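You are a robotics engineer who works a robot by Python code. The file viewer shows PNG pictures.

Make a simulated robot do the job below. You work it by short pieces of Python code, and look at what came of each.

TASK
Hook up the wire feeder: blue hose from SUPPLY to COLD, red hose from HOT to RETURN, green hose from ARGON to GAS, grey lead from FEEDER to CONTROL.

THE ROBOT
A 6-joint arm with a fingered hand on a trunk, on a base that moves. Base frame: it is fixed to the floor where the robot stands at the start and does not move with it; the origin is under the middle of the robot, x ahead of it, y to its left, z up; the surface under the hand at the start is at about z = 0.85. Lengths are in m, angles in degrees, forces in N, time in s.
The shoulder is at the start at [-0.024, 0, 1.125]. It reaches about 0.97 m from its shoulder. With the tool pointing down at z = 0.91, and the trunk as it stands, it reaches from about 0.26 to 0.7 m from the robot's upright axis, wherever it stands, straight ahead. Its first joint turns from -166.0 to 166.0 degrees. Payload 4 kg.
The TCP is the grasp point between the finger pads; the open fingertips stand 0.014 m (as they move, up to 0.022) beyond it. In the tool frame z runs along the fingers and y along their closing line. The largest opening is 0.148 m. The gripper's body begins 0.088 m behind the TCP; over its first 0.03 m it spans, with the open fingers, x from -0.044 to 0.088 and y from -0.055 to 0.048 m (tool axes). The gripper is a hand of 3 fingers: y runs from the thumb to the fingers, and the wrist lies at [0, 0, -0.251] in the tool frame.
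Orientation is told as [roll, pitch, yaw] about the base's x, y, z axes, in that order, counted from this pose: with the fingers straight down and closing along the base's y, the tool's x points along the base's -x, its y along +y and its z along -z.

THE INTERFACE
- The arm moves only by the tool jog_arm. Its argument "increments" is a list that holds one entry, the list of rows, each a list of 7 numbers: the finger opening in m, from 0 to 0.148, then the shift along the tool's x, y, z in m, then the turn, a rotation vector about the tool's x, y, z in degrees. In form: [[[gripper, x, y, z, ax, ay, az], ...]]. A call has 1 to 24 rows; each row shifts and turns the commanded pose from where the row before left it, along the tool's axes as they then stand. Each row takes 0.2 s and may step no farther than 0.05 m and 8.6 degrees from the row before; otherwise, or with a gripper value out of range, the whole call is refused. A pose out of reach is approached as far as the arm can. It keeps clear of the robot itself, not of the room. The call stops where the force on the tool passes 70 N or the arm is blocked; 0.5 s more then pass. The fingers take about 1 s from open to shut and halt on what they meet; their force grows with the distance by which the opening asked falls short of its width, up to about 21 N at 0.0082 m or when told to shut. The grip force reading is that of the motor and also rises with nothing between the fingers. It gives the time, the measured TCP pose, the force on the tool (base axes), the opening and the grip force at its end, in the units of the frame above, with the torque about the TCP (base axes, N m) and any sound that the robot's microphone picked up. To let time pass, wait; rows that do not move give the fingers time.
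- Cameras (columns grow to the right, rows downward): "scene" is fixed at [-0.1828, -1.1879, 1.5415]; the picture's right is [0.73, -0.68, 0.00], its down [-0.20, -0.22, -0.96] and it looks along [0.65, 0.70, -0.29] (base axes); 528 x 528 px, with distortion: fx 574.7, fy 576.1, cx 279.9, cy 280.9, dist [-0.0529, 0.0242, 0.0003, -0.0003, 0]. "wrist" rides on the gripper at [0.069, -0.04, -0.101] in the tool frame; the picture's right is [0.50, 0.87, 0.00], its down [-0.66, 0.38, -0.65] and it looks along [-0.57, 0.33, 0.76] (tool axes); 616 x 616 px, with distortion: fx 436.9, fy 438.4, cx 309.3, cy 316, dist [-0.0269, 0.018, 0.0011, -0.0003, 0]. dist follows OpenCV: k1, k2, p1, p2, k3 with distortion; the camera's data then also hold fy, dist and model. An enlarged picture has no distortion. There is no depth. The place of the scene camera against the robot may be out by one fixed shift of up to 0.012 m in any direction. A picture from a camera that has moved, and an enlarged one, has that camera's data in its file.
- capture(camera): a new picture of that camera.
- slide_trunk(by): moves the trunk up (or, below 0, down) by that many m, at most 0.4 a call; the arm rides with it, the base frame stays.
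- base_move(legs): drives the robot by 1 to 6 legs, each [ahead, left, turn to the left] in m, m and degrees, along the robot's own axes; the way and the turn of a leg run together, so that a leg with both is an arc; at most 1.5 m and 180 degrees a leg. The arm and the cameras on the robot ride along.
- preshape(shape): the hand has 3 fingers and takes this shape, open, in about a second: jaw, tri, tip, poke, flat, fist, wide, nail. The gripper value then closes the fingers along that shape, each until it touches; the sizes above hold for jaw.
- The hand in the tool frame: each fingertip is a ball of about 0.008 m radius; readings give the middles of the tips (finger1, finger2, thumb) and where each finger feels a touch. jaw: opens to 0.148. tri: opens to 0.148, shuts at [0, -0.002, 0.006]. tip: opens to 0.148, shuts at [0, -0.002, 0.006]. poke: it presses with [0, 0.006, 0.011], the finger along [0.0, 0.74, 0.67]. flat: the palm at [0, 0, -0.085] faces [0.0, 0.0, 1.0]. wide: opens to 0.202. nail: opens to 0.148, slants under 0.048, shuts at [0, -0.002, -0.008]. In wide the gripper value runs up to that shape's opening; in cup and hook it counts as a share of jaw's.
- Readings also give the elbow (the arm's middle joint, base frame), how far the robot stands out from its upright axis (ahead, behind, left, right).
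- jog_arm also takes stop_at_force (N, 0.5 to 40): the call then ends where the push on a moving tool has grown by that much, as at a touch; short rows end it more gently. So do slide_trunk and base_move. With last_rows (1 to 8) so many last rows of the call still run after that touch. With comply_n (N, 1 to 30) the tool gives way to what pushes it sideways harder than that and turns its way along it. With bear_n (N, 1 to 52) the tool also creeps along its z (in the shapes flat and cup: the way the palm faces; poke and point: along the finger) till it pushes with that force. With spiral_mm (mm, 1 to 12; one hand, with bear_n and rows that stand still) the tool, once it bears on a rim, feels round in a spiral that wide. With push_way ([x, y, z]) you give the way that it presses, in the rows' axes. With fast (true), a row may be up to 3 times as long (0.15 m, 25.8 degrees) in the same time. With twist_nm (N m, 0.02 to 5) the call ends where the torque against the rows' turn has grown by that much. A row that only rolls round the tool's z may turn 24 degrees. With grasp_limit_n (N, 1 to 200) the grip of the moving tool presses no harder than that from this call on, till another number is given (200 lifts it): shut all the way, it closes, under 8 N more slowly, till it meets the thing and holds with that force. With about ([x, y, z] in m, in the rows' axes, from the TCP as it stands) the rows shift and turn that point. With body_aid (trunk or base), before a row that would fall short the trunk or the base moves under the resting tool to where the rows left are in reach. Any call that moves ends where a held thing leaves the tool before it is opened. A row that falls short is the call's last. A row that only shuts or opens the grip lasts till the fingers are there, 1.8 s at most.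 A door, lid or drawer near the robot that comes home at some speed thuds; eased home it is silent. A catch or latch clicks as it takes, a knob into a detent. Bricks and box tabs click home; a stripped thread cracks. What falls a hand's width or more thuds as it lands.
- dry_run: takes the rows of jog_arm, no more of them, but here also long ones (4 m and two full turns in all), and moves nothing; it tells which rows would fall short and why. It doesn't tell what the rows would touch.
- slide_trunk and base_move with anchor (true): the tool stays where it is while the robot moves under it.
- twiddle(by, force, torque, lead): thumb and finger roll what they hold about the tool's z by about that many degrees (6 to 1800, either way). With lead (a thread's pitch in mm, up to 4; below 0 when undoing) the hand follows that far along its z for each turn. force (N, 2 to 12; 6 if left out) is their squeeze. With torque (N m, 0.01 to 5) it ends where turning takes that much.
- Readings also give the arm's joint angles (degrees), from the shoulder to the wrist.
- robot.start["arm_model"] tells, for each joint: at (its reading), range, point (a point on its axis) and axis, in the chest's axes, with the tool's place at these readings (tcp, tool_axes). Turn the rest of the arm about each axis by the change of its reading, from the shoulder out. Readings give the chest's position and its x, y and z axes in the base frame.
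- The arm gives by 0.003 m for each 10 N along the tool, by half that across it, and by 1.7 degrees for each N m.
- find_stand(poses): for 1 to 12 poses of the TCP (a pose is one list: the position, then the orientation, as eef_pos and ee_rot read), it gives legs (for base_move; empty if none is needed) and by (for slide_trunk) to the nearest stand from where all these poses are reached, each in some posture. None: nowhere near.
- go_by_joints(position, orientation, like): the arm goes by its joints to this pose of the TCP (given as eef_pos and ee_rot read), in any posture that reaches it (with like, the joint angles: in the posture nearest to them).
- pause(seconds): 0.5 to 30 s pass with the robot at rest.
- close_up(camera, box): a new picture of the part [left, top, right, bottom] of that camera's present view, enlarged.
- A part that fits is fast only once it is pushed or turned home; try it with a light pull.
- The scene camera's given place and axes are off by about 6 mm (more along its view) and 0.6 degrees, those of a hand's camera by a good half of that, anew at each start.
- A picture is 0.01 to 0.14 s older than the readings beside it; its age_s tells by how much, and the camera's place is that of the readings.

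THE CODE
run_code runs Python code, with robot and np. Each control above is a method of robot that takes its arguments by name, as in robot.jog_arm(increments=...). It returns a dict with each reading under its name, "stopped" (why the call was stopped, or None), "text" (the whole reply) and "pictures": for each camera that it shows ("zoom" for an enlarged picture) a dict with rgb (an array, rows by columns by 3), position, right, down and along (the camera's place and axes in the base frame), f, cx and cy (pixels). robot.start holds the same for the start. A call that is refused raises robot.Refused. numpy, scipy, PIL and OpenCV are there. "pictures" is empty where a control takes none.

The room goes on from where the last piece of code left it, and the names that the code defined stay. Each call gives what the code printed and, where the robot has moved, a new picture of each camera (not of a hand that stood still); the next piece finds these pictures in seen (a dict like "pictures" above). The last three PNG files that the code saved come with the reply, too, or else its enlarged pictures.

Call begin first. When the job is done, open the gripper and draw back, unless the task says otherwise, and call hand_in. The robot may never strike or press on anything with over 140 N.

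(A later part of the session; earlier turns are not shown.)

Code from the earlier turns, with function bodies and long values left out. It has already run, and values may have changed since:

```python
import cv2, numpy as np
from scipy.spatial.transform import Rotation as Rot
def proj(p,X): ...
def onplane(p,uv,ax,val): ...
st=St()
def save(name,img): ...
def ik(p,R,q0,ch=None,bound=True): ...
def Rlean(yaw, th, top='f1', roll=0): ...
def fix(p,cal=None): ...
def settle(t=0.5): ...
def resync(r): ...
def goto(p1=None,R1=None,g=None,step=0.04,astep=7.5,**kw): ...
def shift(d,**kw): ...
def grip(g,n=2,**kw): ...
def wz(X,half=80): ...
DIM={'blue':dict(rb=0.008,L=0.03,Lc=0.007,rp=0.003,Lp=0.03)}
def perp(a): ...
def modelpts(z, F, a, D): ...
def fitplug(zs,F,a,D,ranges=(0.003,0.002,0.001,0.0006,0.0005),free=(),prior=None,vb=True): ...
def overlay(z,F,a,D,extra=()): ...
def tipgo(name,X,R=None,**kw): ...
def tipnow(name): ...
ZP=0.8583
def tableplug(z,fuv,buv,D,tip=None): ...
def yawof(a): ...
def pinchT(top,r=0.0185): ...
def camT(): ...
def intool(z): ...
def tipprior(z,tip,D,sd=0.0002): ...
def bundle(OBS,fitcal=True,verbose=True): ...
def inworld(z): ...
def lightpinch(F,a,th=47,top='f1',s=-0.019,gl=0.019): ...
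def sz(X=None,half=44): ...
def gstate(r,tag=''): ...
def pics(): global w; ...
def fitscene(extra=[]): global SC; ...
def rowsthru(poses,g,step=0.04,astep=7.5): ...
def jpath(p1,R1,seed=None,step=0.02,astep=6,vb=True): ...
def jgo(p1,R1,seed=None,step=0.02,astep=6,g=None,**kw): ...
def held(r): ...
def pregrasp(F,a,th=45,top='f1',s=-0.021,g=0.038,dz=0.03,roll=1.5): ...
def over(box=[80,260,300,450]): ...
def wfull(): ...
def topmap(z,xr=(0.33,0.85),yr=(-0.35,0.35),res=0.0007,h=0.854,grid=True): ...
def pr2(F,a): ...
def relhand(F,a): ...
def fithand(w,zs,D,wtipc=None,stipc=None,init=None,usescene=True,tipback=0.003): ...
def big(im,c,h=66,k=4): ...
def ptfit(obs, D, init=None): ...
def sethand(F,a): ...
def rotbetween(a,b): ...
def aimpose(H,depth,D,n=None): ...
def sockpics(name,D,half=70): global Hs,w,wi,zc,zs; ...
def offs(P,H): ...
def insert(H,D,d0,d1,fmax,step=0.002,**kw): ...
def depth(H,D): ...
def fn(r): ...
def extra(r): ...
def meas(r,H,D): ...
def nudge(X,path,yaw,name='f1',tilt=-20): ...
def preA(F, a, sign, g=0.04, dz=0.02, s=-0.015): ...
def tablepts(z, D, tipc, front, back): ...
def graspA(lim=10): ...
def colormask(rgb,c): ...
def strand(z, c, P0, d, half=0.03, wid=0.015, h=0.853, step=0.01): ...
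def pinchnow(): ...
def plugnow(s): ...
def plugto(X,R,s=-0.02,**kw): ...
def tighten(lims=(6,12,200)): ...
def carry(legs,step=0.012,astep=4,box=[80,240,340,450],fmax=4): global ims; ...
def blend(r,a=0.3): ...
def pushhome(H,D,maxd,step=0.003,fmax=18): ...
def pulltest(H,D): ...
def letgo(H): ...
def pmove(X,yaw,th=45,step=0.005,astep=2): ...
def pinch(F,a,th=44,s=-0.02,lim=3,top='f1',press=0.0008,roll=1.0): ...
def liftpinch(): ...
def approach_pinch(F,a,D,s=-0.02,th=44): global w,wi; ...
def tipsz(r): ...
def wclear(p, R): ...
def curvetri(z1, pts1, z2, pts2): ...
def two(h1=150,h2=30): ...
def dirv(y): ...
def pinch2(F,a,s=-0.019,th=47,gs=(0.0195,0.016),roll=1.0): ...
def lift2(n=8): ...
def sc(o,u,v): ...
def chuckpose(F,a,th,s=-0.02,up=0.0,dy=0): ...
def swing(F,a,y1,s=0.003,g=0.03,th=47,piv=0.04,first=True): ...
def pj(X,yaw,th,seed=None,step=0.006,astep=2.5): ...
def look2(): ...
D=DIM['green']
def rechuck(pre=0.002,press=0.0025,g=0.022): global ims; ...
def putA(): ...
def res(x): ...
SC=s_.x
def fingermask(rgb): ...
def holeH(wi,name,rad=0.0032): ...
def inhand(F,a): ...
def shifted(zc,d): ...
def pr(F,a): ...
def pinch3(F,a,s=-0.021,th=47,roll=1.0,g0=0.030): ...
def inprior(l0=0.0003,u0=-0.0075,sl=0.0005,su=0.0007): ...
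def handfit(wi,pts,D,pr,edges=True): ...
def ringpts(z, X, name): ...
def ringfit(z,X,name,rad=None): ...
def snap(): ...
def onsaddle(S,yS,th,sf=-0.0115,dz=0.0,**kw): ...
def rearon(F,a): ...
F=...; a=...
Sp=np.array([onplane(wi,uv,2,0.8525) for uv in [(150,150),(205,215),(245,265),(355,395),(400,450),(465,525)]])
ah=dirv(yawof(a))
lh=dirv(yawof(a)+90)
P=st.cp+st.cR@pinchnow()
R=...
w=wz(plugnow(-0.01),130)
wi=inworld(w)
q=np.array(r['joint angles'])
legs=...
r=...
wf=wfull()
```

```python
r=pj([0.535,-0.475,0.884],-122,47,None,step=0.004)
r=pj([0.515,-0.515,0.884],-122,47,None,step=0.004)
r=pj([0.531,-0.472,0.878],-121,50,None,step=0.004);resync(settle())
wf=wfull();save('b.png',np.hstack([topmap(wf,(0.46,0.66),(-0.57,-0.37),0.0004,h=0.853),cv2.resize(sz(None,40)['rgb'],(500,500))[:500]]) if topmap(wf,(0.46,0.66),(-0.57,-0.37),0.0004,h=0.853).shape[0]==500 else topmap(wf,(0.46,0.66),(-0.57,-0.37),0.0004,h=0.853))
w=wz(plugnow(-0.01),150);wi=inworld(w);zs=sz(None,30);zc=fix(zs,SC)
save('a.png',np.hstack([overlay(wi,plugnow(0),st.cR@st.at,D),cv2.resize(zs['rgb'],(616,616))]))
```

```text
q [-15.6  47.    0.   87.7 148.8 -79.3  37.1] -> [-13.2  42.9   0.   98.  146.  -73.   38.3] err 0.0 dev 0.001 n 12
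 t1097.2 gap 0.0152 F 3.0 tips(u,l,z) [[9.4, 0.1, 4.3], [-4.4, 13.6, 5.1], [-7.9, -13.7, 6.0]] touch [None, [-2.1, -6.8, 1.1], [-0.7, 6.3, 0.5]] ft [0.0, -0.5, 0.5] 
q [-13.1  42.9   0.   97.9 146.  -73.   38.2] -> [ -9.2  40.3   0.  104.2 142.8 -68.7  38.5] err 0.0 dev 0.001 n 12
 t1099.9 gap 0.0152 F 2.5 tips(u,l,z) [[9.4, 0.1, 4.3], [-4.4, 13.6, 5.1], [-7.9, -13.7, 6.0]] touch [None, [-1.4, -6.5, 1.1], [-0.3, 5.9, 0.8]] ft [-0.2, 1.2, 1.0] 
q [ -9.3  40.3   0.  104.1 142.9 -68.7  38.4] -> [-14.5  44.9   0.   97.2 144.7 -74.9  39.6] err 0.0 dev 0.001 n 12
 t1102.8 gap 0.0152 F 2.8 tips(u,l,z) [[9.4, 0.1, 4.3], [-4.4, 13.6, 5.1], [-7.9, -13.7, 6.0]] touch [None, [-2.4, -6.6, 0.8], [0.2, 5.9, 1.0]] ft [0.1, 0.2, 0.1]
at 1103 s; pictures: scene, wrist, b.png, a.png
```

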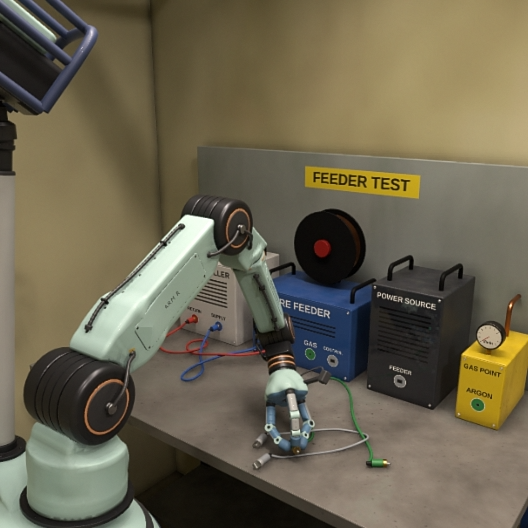

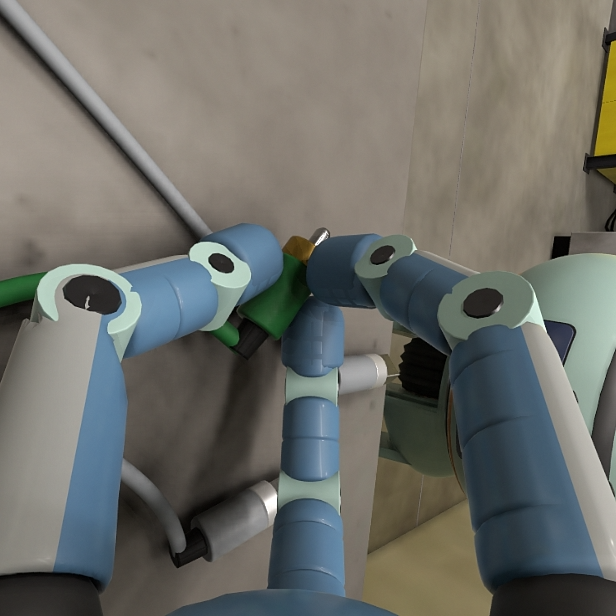

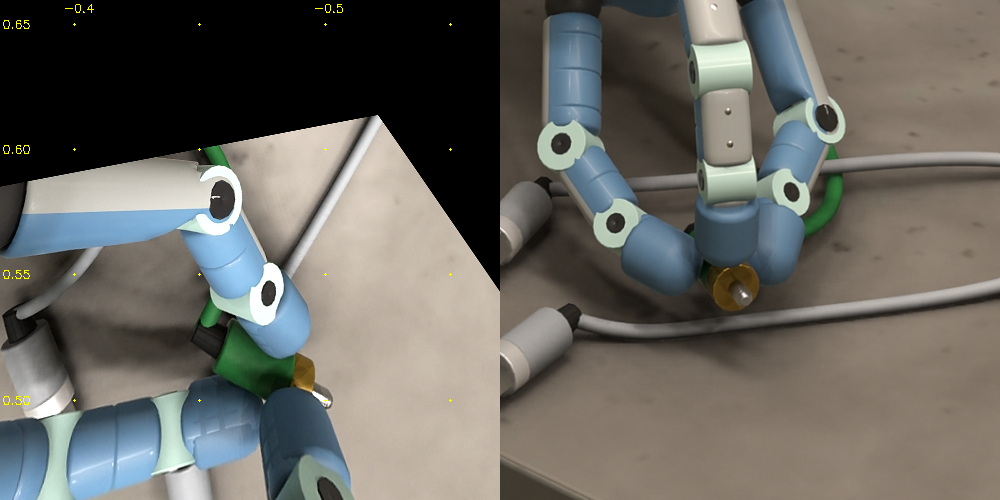

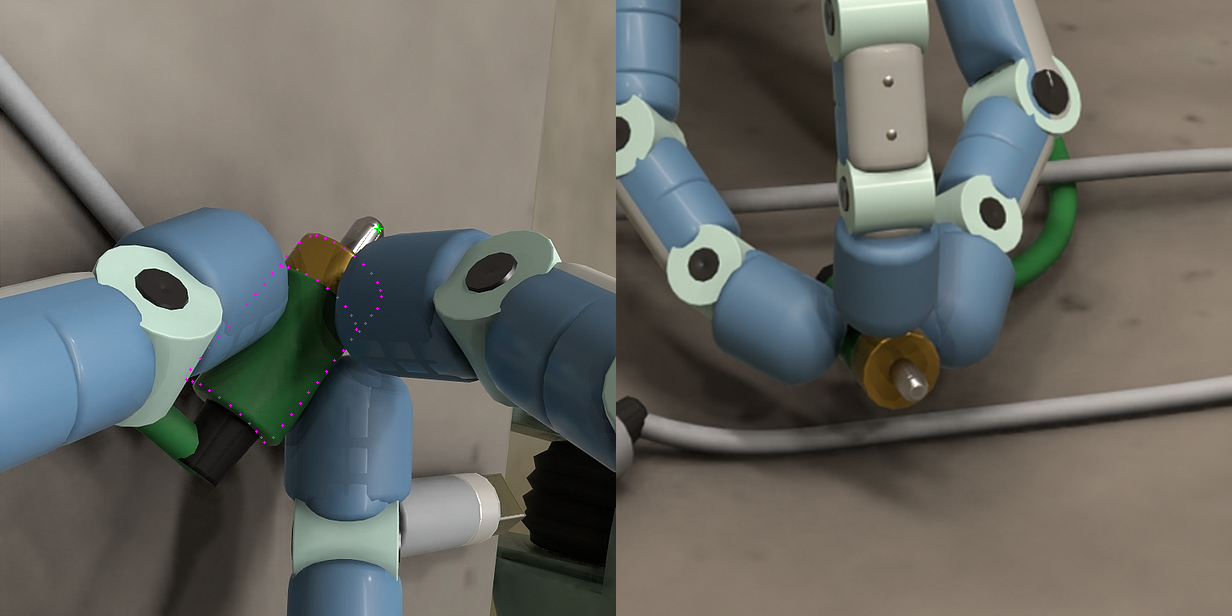

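```python
F,a=handfit(wi,[(0.0075,(369,232),0.0004),(-0.03,(232,415),0.0007),(-0.04,(201,466),0.0007)],D,lambda F,a:list((proj(zc,F+a*0.0075)-np.array([910-616,381])*528/616)/zc['f']*1.1/0.0012)+inprior(-0.001,-0.0065,0.001,0.001)(F,a),edges=False)
S=np.array([0.529,-0.4744,0.8632]);yS=-119
r=onsaddle(S,yS,55,sf=-0.0135,dz=0.008,step=0.003,astep=1.5);gstate(r)
r=onsaddle(S,yS,55,sf=-0.0135,dz=0.001,step=0.001,stop_at_force=2);r=settle();gstate(r);print(tipsz(r))
r=grip(0.0215,2,grasp_limit_n=200);r=settle();gstate(r)
r=shift([0,0,0.002],step=0.002)
w=wz(st.cp+st.cR@np.array([0,0,0.015]),130);wi=inworld(w);zs=sz(None,25);zc=fix(zs,SC)
save('a.png',np.hstack([overlay(wi,S+dirv(yS)*0.0135+[0,0,0.0037],dirv(yS)*0.96+[0,0,0.276],D),cv2.resize(zs['rgb'],(616,616))]))
```

```text
centroid s -11.8, axis offset lat -1.0 up -6.3 mm, lean 47.1 side -3.9
centroid s -11.8, axis offset lat -1.0 up -6.3 mm, lean 47.1 side -3.9
[ 1.8  1.1 -0.   0.2  0.3  0.4  0.8 -0.1 -1.   0.4]
 t1104.4 gap 0.0152 F 3.1 tips(u,l,z) [[9.4, 0.1, 4.3], [-4.4, 13.6, 5.1], [-7.9, -13.7, 6.0]] touch [None, [-2.1, -6.0, 1.2], [-0.9, 6.5, 1.1]] ft [0.1, -0.3, 0.2] 
 t1106.5 gap 0.0152 F 2.2 tips(u,l,z) [[9.4, 0.1, 4.3], [-4.4, 13.6, 5.1], [-7.9, -13.7, 6.0]] touch [None, [-1.3, -6.3, 1.1], [0.3, 5.7, 1.1]] ft [-0.6, 0.5, 0.0] 
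[0.88   0.8683 0.8649]
 t1108.0 gap 0.0212 F 0.1 tips(u,l,z) [[12.8, 0.1, 4.1], [-6.5, 16.1, 6.3], [-9.1, -17.2, 6.5]] touch [None, None, None] ft [-0.8, -0.9, -0.2]
at 1109 s; pictures: scene, wrist, a.png
```

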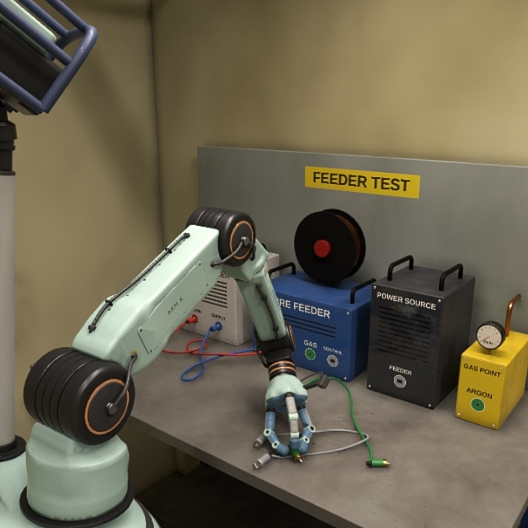

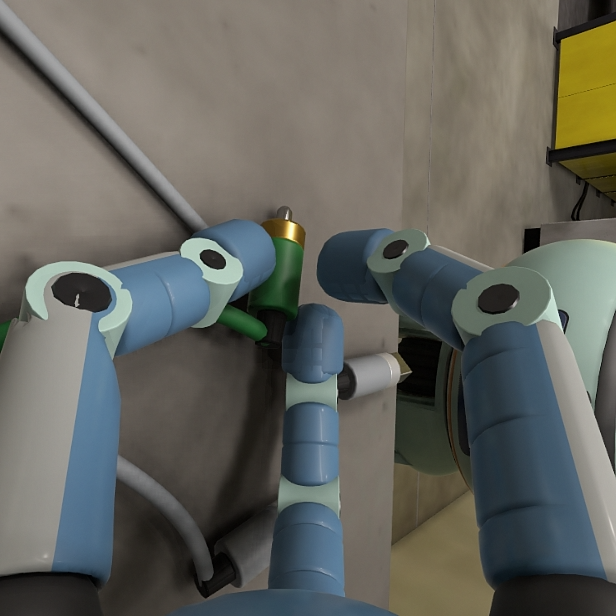

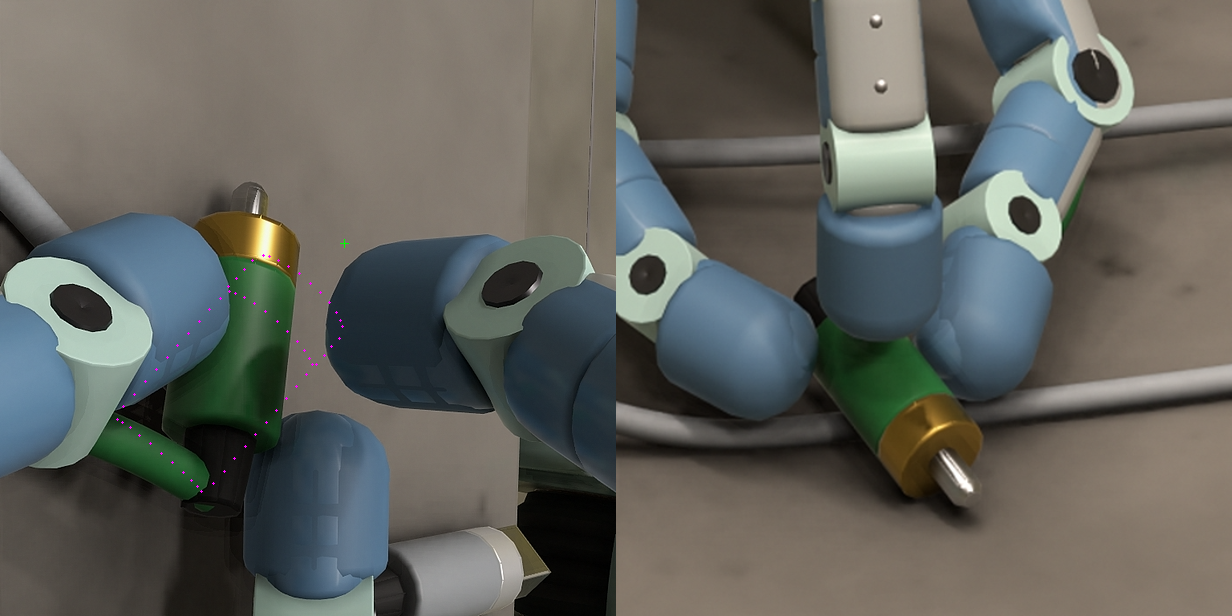

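```python
wi['mask']=fingermask(wi['rgb'])
def fronton(F,a):return [(F[2]-0.008*np.sqrt(1-a[2]**2)-0.8503)/0.0006]
k=528/616
F,a=handfit(wi,[(0.0075,(250,197),0.0004),(-0.03,(222,425),0.0007),(-0.04,(212,503),0.0007)],D,lambda F,a:fronton(F,a)+list((proj(zc,F+a*0.0075)-np.array([962-616,488])*k)/zc['f']*1.1/0.0015))
Sp=np.array([onplane(wi,uv,2,0.8525) for uv in [(10,180),(45,222)]]+[onplane(zc,np.array([u-616,v])*k,2,0.8525) for u,v in [(700,428),(780,428),(830,424),(1020,398),(1100,388)]])
ah=dirv(yawof(a));lh=dirv(yawof(a)+90)
print('saddle (s,l)',np.round([[(x-F)@ah,(x-F)@lh] for x in Sp],4).tolist())
print('tips (s,l,z)',np.round([[(x-F)@ah,(x-F)@lh,x[2]] for x in (np.array(st.r['fingertips'])@st.cR.T+st.cp)],4).tolist())
save('a.png',np.hstack([overlay(wi,F,a,D,Sp),cv2.resize(overlay(zc,F,a,D,Sp),(616,616))]))
```

```text
centroid s -21.9, axis offset lat -2.0 up -9.6 mm, lean 72.5 side -18.8
F [ 0.5247 -0.4936  0.8561] yaw -103.2 pitch -16.4 inl 40/46 {}
centroid s -22.6, axis offset lat -0.5 up -11.1 mm, lean 72.2 side -18.9
[-3.1  1.   1.4 -0.3  1.9 -0.4  1.  -0.2 -0.6]
saddle (s,l) [[-0.0095, 0.0346], [-0.0119, 0.0283], [-0.034, -0.0273], [-0.0275, -0.0158], [-0.0244, -0.008], [-0.0153, 0.0235], [-0.0112, 0.0368]]
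tips (s,l,z) [[-0.013, -0.0038, 0.8852], [-0.0272, -0.0157, 0.8681], [-0.0172, 0.0161, 0.8659]]
at 1109 s; pictures: a.png
```

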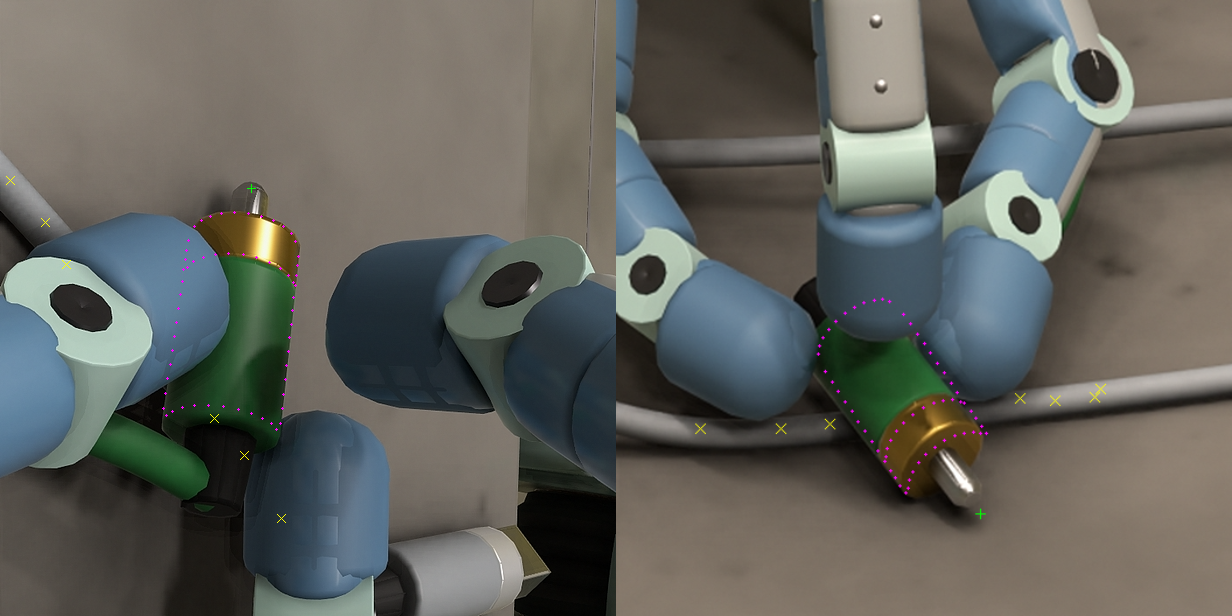

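```python
def tipsW():return np.array(st.r['fingertips'])@st.cR.T+st.cp
def report(F,a):
    ah=dirv(yawof(a));lh=dirv(yawof(a)+90);print('tips (s,l,z)',np.round([[(x-F)@ah,(x-F)@lh,x[2]] for x in tipsW()],4).tolist())
T1=np.array(st.r['fingertips'])[0]
Pl=st.cp+st.cR@pinchnow();print(Pl,(S-Pl)@dirv(yS))
R=Rlean(-108,34,'f1',0);P=Pl.copy();P[2]=0.8672
r=goto(P-R@pinchnow(),R,step=0.002,astep=2,a=0);r=settle();gstate(r);report(F,a)
ims=[two(130,25)]
R=Rlean(-108,27,'f1',0);P[2]=0.8662
r=goto(P-R@pinchnow(),R,step=0.002,astep=1.5,a=0);r=settle();gstate(r);report(F,a)
ims.append(two(130,25));save('a.png',np.hstack(ims))
```

```text
[ 0.53   -0.4721  0.867 ] 0.0025304695681692747
 t1112.7 gap 0.0212 F 0.1 tips(u,l,z) [[18.7, -0.6, 5.8], [-9.1, 15.4, 6.3], [-9.1, -17.2, 6.5]] touch [None, None, None] ft [-0.2, -0.5, 0.2] 
tips (s,l,z) [[-0.0006, -0.0015, 0.8825], [-0.0246, -0.0156, 0.8666], [-0.0218, 0.0169, 0.8664]]
 t1114.7 gap 0.0212 F 0.0 tips(u,l,z) [[18.7, -0.6, 5.8], [-9.1, 15.4, 6.3], [-9.1, -17.2, 6.5]] touch [None, None, None] ft [0.5, -0.4, -1.1] 
tips (s,l,z) [[0.0022, -0.0021, 0.8794], [-0.0236, -0.0161, 0.8663], [-0.0208, 0.0165, 0.8661]]
at 1115 s; pictures: scene, wrist, a.png
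```

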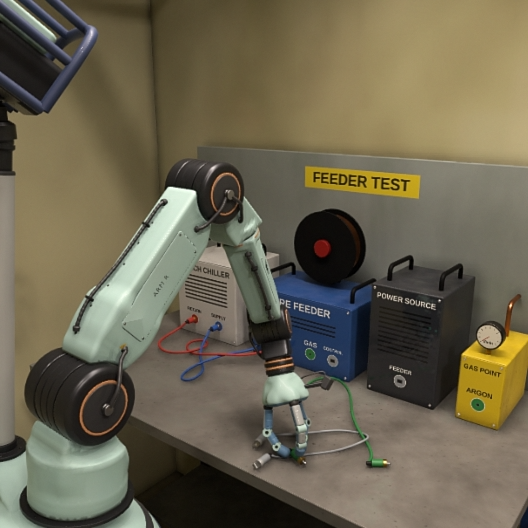

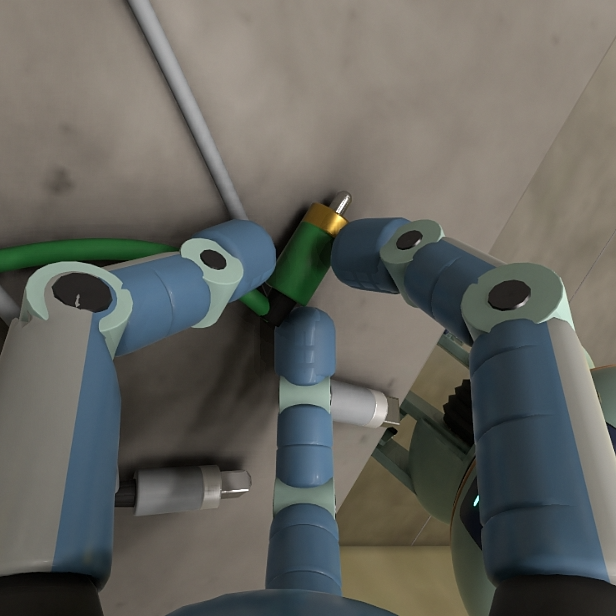

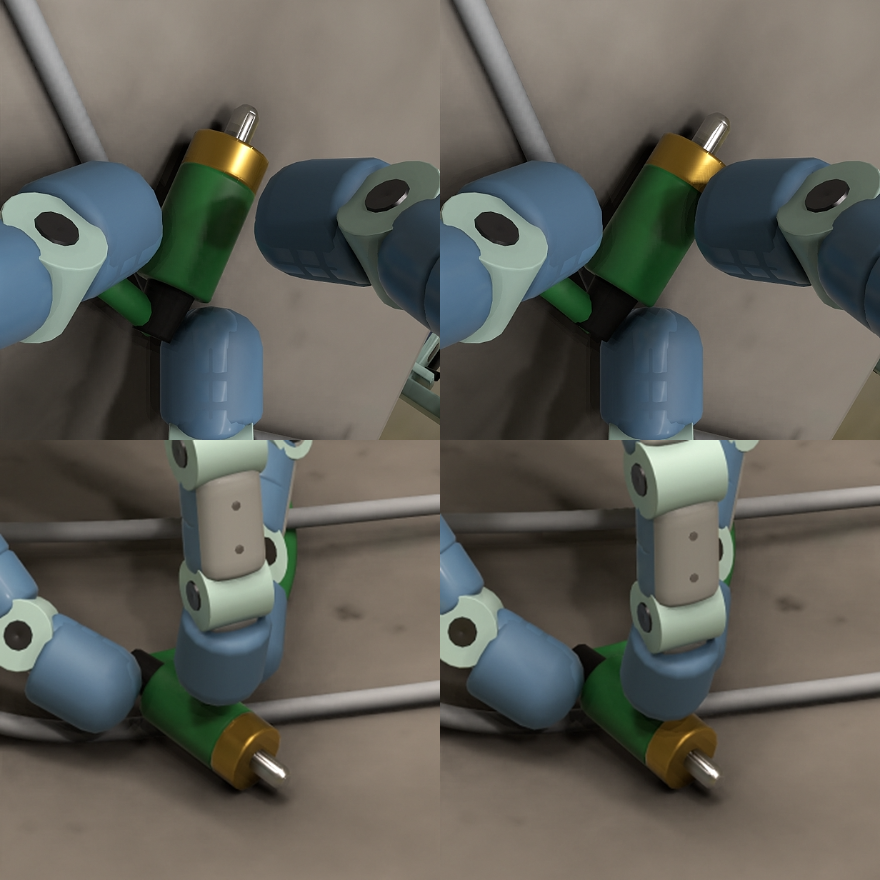

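```python
r=shift([0,0,0.006],step=0.003,g=0.028);r=settle(1.0)
w=wz(st.cp+st.cR@np.array([0,0,0.02]),130);wi=inworld(w);zs=sz(None,25);zc=fix(zs,SC)
save('a.png',np.hstack([w['rgb'],cv2.resize(zs['rgb'],(616,616))]))
```

```text
at 1116 s; pictures: scene, wrist, a.png
```

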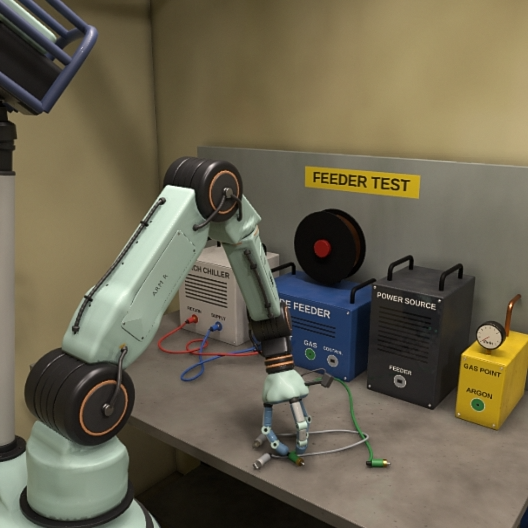

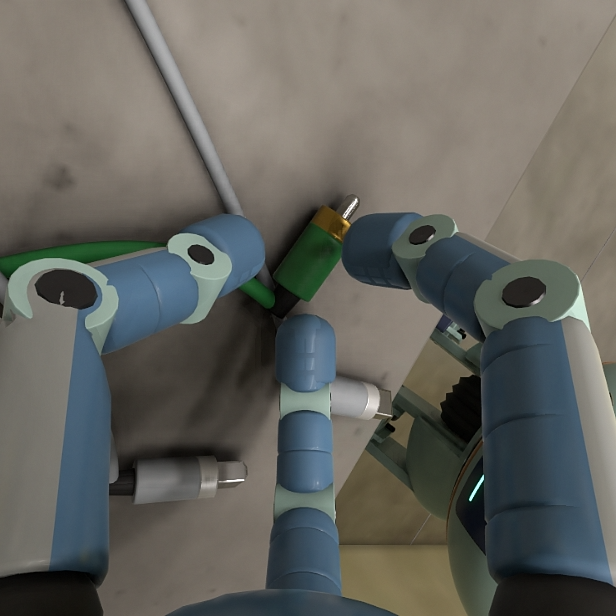

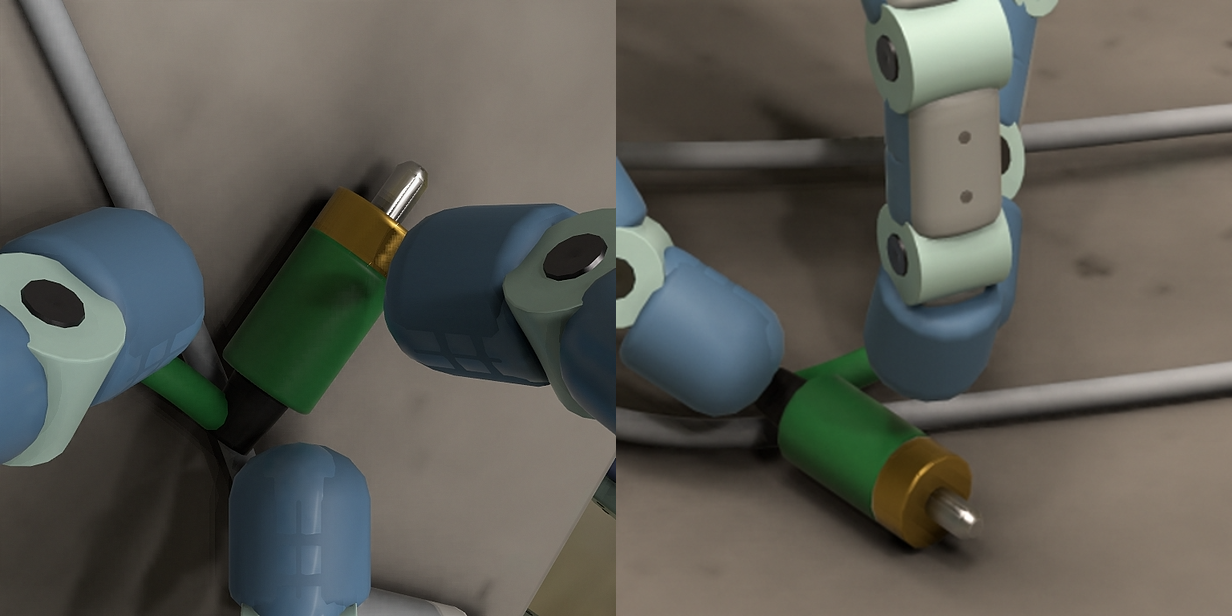

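```python
wi['mask']=fingermask(wi['rgb'])
F,a=handfit(wi,[(0.0075,(410,178),0.0004),(-0.03,(265,385),0.0007),(-0.04,(233,438),0.001)],D,fronton)
a=dirv(yawof(a))
r=goto(st.cp+[0,0,0.006],g=0.032)
r=pregrasp(F,a,47,'f1',-0.0135,g=0.032,dz=0.016,roll=1.0)
r=pinch3(F,a,-0.0135)
r=lift2(6)
if held(r):
    r=pmove([0.545,-0.535,0.868],-80,47,step=0.004,astep=2)
    r=pmove([0.56,-0.555,0.866],-72,47,step=0.004,astep=2)
    r=shift([0,0,-0.009],step=0.001,stop_at_force=2);gstate(r)
    Fp,ap=plugnow(0),st.cR@st.at
    r=grip(0.026,2,grasp_limit_n=200);r=shift([0,0,0.008],step=0.004,g=0.034);r=shift(-dirv(-72)*0.008);r=settle(1.5)
w=wz(st.cp+st.cR@np.array([0,0,0.02]),130);wi=inworld(w);zs=sz(None,36);zc=fix(zs,SC)
save('a.png',np.hstack([w['rgb'],cv2.resize(zs['rgb'],(616,616))]))
```

```text
centroid s -28.4, axis offset lat 5.2 up -12.5 mm, lean 39.2 side -10.9
F [ 0.518  -0.5042  0.856 ] yaw -96.1 pitch -9.2 inl 39/42 {}
centroid s -28.5, axis offset lat 6.6 up -15.8 mm, lean 36.4 side -11.7
[-3.6  0.3 -0.4  0.4 -1.2 -0.7 -0.5]
STOPPED stopped in row 9: the force on the tool changed by as much as was asked; the commanded pose now lies on the row's line, as far along as the tool got
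touch at [ 1.1 -0.2  1. ]
 t1122.4 gap 0.0256 F 0.0 tips(u,l,z) [[20.1, -0.4, 6.1], [-10.0, 17.5, 5.0], [-9.4, -16.6, 5.2]] touch [None, [-7.2, 3.1, 6.3], [-5.6, 0.8, 9.0]] ft [1.0, -0.6, 5.3] 
0.0195 t1124.4 gap 0.0197 F 1.7 tips(u,l,z) [[12.6, -0.1, 3.6], [-8.3, 15.1, 5.7], [-8.1, -14.1, 4.6]] touch [None, [-1.6, -7.0, 0.1], [-1.6, 5.3, 2.5]] ft [-0.3, -0.4, 2.2] 
0.016 t1126.4 gap 0.0199 F 4.0 tips(u,l,z) [[11.9, 0.2, 2.7], [-8.3, 13.9, 4.7], [-8.1, -13.9, 5.1]] touch [None, [0.4, -5.8, 1.5], [-1.0, 5.7, 0.6]] ft [-0.7, -0.5, 1.3] 
[0.8755 0.8591 0.8594]
 t1130.2 gap 0.019 F 2.8 tips(u,l,z) [[13.1, -0.5, 3.8], [-8.3, 13.9, 4.7], [-8.2, -13.0, 4.8]] touch [None, [-1.5, -5.6, 1.2], [-1.1, 5.3, 0.7]] ft [-0.3, 0.9, -0.4] 
[0.8833 0.8667 0.8671]
 t1133.1 gap 0.0185 F 3.4 tips(u,l,z) [[13.1, -0.5, 3.8], [-8.3, 13.9, 4.7], [-8.2, -13.0, 4.8]] touch [None, [0.5, -7.0, 1.7], [-0.6, 5.3, 1.2]] ft [0.4, -0.1, -0.5] 
 t1134.9 gap 0.0187 F 3.2 tips(u,l,z) [[13.1, -0.5, 3.8], [-8.3, 13.9, 4.7], [-8.2, -13.0, 4.8]] touch [None, [-0.2, -7.2, 1.7], [-0.9, 5.4, 0.6]] ft [0.2, -0.6, -0.5] 
STOPPED stopped in row 9: the force on the tool changed by as much as was asked; the commanded pose now lies on the row's line, as far along as the tool got
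 t1137.3 gap 0.0177 F 3.8 tips(u,l,z) [[11.2, -0.4, 4.4], [-7.3, 13.5, 5.0], [-8.2, -13.0, 4.8]] touch [None, [-0.8, -4.6, 0.4], [-0.3, 5.3, 1.8]] ft [-0.6, -0.4, 1.1] stopped in row 9: the force on the tool changed by as much as was asked; the commanded pose now lies on the row's line, as far along as the tool got
at 1142 s; pictures: scene, wrist, a.png
```

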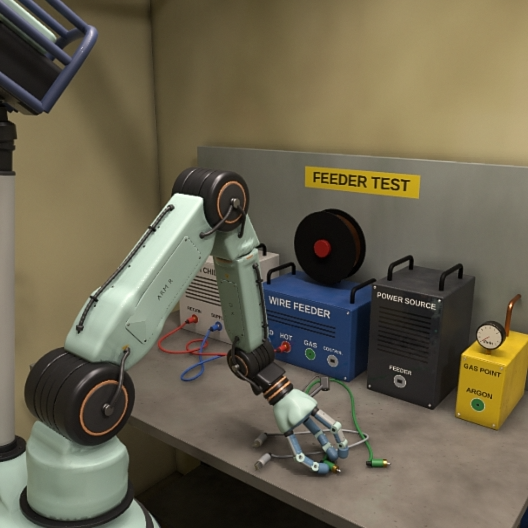

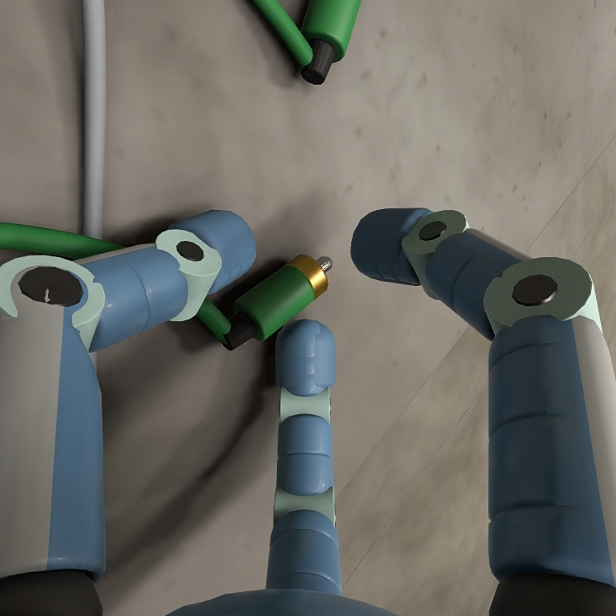

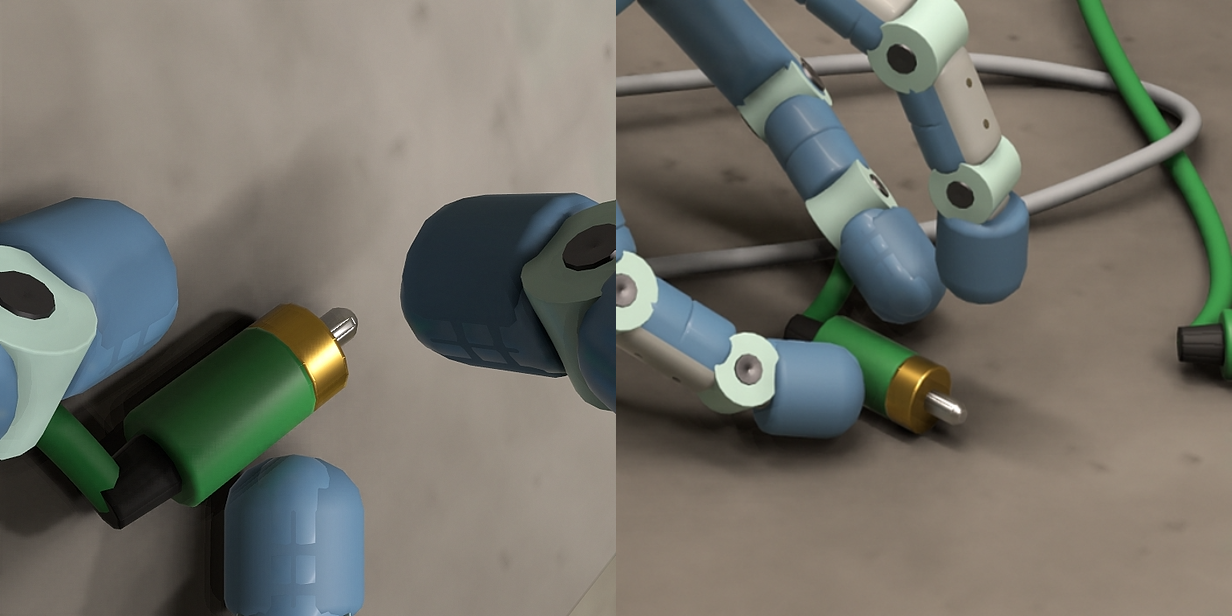

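```python
F,a=tablepts(wi,D,(343,324),(310,350),(160,462))
wi['mask']=fingermask(wi['rgb'])
F2,a2,_=fitplug([wi],F,a,D,ranges=(0.002,0.001,0.0006),prior=lambda F,a:[(F[2]-ZP)/0.0005,a[2]/0.01])
F,a=F2.copy(),dirv(yawof(a2))
r=pregrasp(F,a,47,'f1',-0.0235,g=0.034,dz=0.016,roll=1.0)
r=pinch3(F,a,-0.0235)
r=lift2(8)
if held(r):
    r=shift([0,0,0.012],step=0.003)
    r=pmove([0.585,-0.565,0.887],-58,45,step=0.004,astep=2);resync(settle())
wf=wfull();w=wz(plugnow(-0.01),130);wi=inworld(w);wg=inworld(wz([0.635,-0.605,ZP],90))
save('a.png',np.hstack([overlay(wi,plugnow(0),st.cR@st.at,D),wg['rgb']]))
```

```text
F [ 0.554  -0.5677  0.8583] yaw -85.9 len 0.0375 0.03
F [ 0.5548 -0.567   0.8588] yaw -84.6 pitch 0.9 inl 57/65 {}
STOPPED stopped in row 9: the force on the tool changed by as much as was asked; the commanded pose now lies on the row's line, as far along as the tool got
touch at [0.5 0.7 1.5]
 t1147.0 gap 0.0249 F 0.0 tips(u,l,z) [[20.1, -0.8, 5.6], [-9.9, 18.0, 6.5], [-10.2, -16.6, 5.6]] touch [None, [-6.5, 2.6, 3.4], [-4.7, 2.5, 8.6]] ft [2.5, -0.4, 7.9] 
0.0195 t1148.8 gap 0.0168 F 0.5 tips(u,l,z) [[14.7, -0.6, 5.1], [-5.8, 15.5, 5.9], [-8.0, -12.5, 6.2]] touch [None, [-1.4, -6.7, -1.3], [-2.5, 3.1, 6.7]] ft [-0.2, -0.2, 5.4] 
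0.016 t1150.7 gap 0.0154 F 0.0 tips(u,l,z) [[15.3, 0.3, 5.3], [-7.7, 15.4, 7.4], [-8.2, -13.5, 6.1]] touch [None, [-0.4, -6.2, -1.8], [-3.6, 2.7, 5.6]] ft [-1.6, 0.0, 6.1] 
[0.8771 0.8585 0.8596]
 t1152.0 gap 0.0146 F 3.2 tips(u,l,z) [[12.2, -0.1, 5.0], [-6.3, 14.5, 5.5], [-7.5, -12.8, 6.5]] touch [None, [-1.5, -6.2, 0.7], [-1.7, 4.0, 3.8]] ft [1.6, 1.1, 2.9] 
 t1156.6 gap 0.0138 F 2.9 tips(u,l,z) [[12.2, -0.1, 5.0], [-7.0, 15.0, 7.0], [-7.5, -12.8, 6.5]] touch [None, [-1.2, -5.5, -0.4], [0.1, 5.5, 0.3]] ft [-0.1, 0.9, -0.1] 
[0.8853 0.8696 0.8701]
 t1160.9 gap 0.0137 F 3.3 tips(u,l,z) [[12.2, -0.1, 5.0], [-5.9, 13.7, 5.7], [-7.5, -12.8, 6.5]] touch [None, [-1.6, -4.5, 0.6], [-0.1, 5.0, 0.1]] ft [0.0, 0.7, -1.2]
at 1161 s; pictures: scene, wrist, a.png
```

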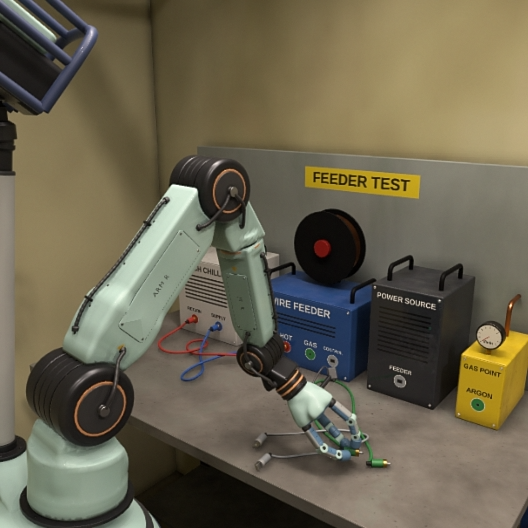

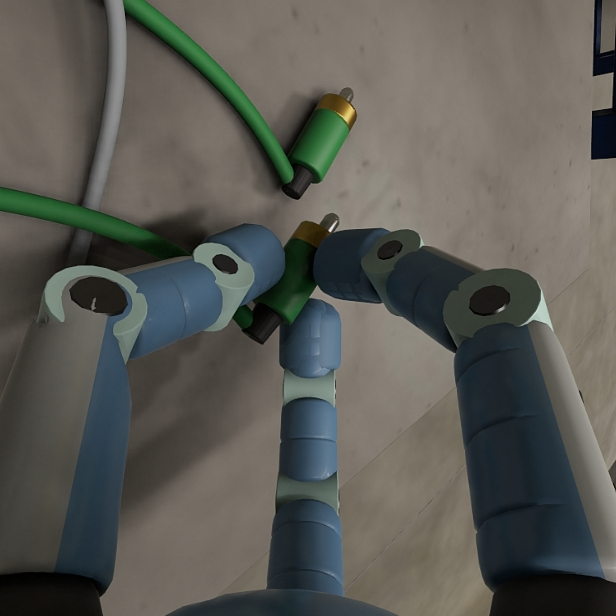

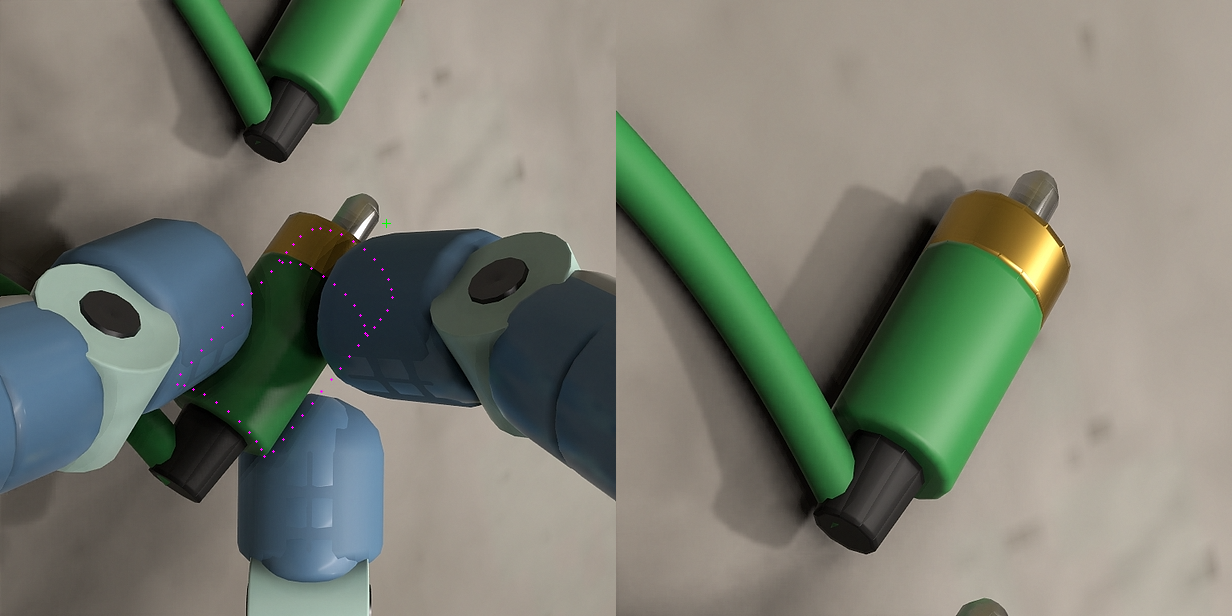

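```python
import inspect
D=DIM['green']
print(st.cp, st.r['joint angles'], st.g)
gstate(st.r)
save('a.png',wi['rgb']);save('b.png',wg['rgb']);save('c.png',wf['rgb'])
```

```text
[ 0.587  -0.5648  0.8964] [-3.8, 29.7, 0.0, 129.6, 75.9, -40.4, 41.7] 0.012
 t1161.4 gap 0.0137 F 3.3 tips(u,l,z) [[12.2, -0.1, 5.0], [-5.9, 13.7, 5.7], [-7.5, -12.8, 6.5]] touch [None, [-1.7, -4.9, 1.5], [0.2, 6.2, 1.0]] ft [0.3, -0.2, -0.7]
at 1161 s; pictures: a.png, b.png, c.png
```

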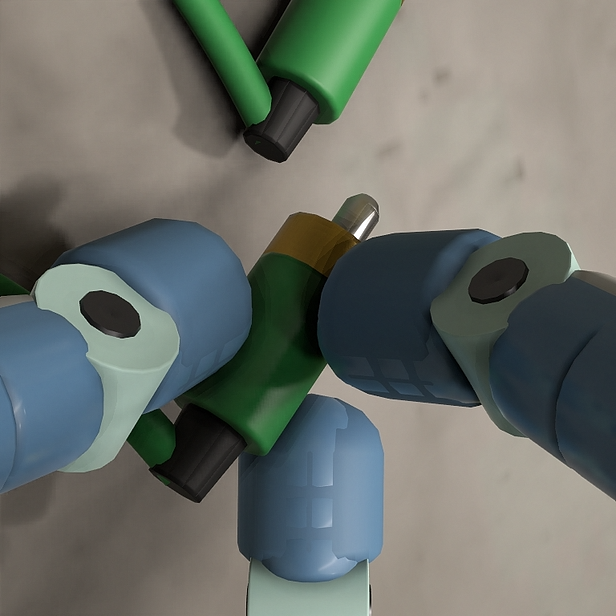

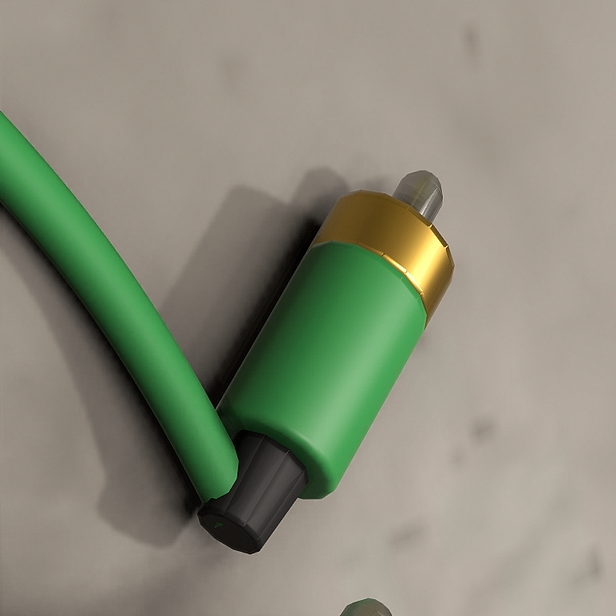

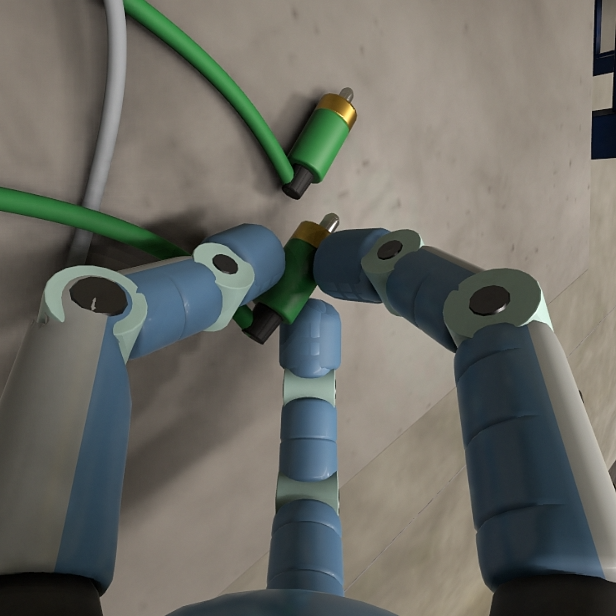

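```python
F1,a1=handfit(wi,[(0.0075,(361,209),0.0004),(-0.03,(220,422),0.0008)],D,inprior())
F2,a2=tablepts(wg,D,(419,187),(398,228),(274,452))
F2,a2,_=fitplug([wg],F2,a2,D,ranges=(0.001,0.0006),prior=lambda F,a:[(F[2]-ZP)/0.0002,a[2]/0.01])
save('a.png',overlay(wi,F1,a1,D));save('b.png',overlay(wg,F2,a2,D))
print(F1,a1,F2,a2); report(F1,a1)
```

```text
centroid s -18.8, axis offset lat 0.2 up -7.6 mm, lean 46.6 side -7.7
F [ 0.6012 -0.582   0.8857] yaw -48.9 pitch 2.7 inl 33/36 {}
centroid s -17.8, axis offset lat -0.2 up -7.2 mm, lean 41.9 side -9.6
[-0.9  0.5  1.9 -1.  -0.4  0.4]
F [ 0.6444 -0.6192  0.8583] yaw -43.2 len 0.037 0.0313
F [ 0.6431 -0.6187  0.8582] yaw -44.9 pitch -0.8 inl 59/67 {}
[ 0.6012 -0.582   0.8857] [ 0.6565 -0.7529  0.0463] [ 0.6431 -0.6187  0.8582] [ 0.7087 -0.7054 -0.014 ]
tips (s,l,z) [[-0.0103, -0.0014, 0.9014], [-0.0247, -0.0129, 0.8882], [-0.0209, 0.0133, 0.8866]]
at 1161 s; pictures: a.png, b.png
```

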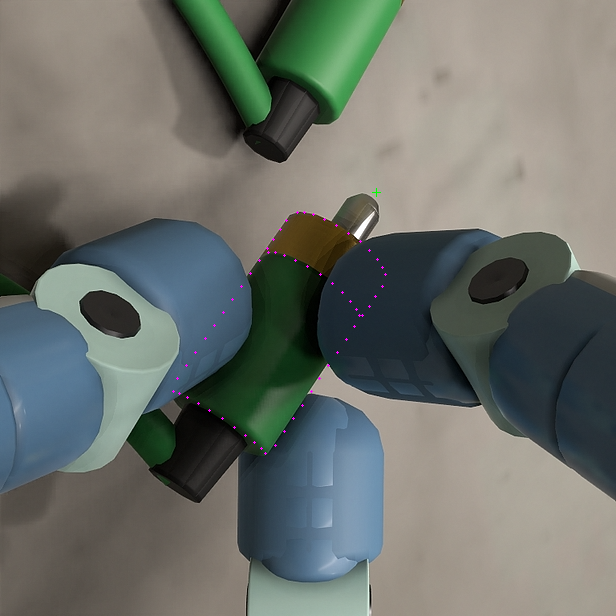

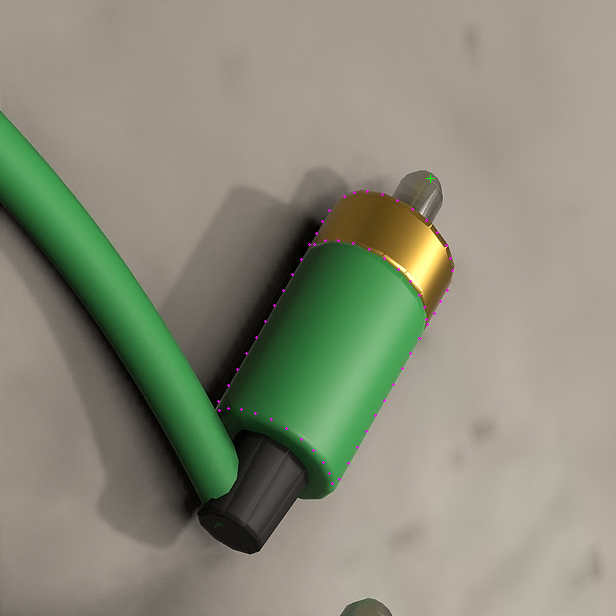

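```python
a2h=dirv(yawof(a2))
R=Rot.from_euler('z',yawof(a2)-yawof(st.cR@st.at),degrees=True).as_matrix()@st.cR
S2=F2+a2h*(-0.016);S2[2]=ZP+0.016
print(wclear(S2,R))
r=plugto(S2+[0,0,0.010],R,s=-0.0228,step=0.005,astep=2);gstate(r);print(r['joint angles'])
r=settle()
wi=inworld(wz(st.cp+st.cR@np.array([0,0,0.012]),130))
im=overlay(wi,plugnow(0),st.cR@st.at,D)
for u in proj(wi,modelpts(wi,F2,a2,D)[0]):cv2.circle(im,tuple(int(round(c)) for c in u),1,(255,255,0),-1)
save('a.png',im);save('b.png',sz(None,30)['rgb'])
```

```text
0.34592557264352797
 t1164.3 gap 0.0137 F 2.6 tips(u,l,z) [[12.2, -0.1, 5.0], [-5.9, 13.7, 5.7], [-7.5, -12.8, 6.5]] touch [None, [-1.3, -5.3, 0.9], [0.3, 5.5, 0.8]] ft [-0.4, 0.0, 0.6] 
[3.3, 32.0, 0.0, 122.9, 69.3, -35.7, 36.8]
at 1165 s; pictures: scene, wrist, a.png, b.png
```

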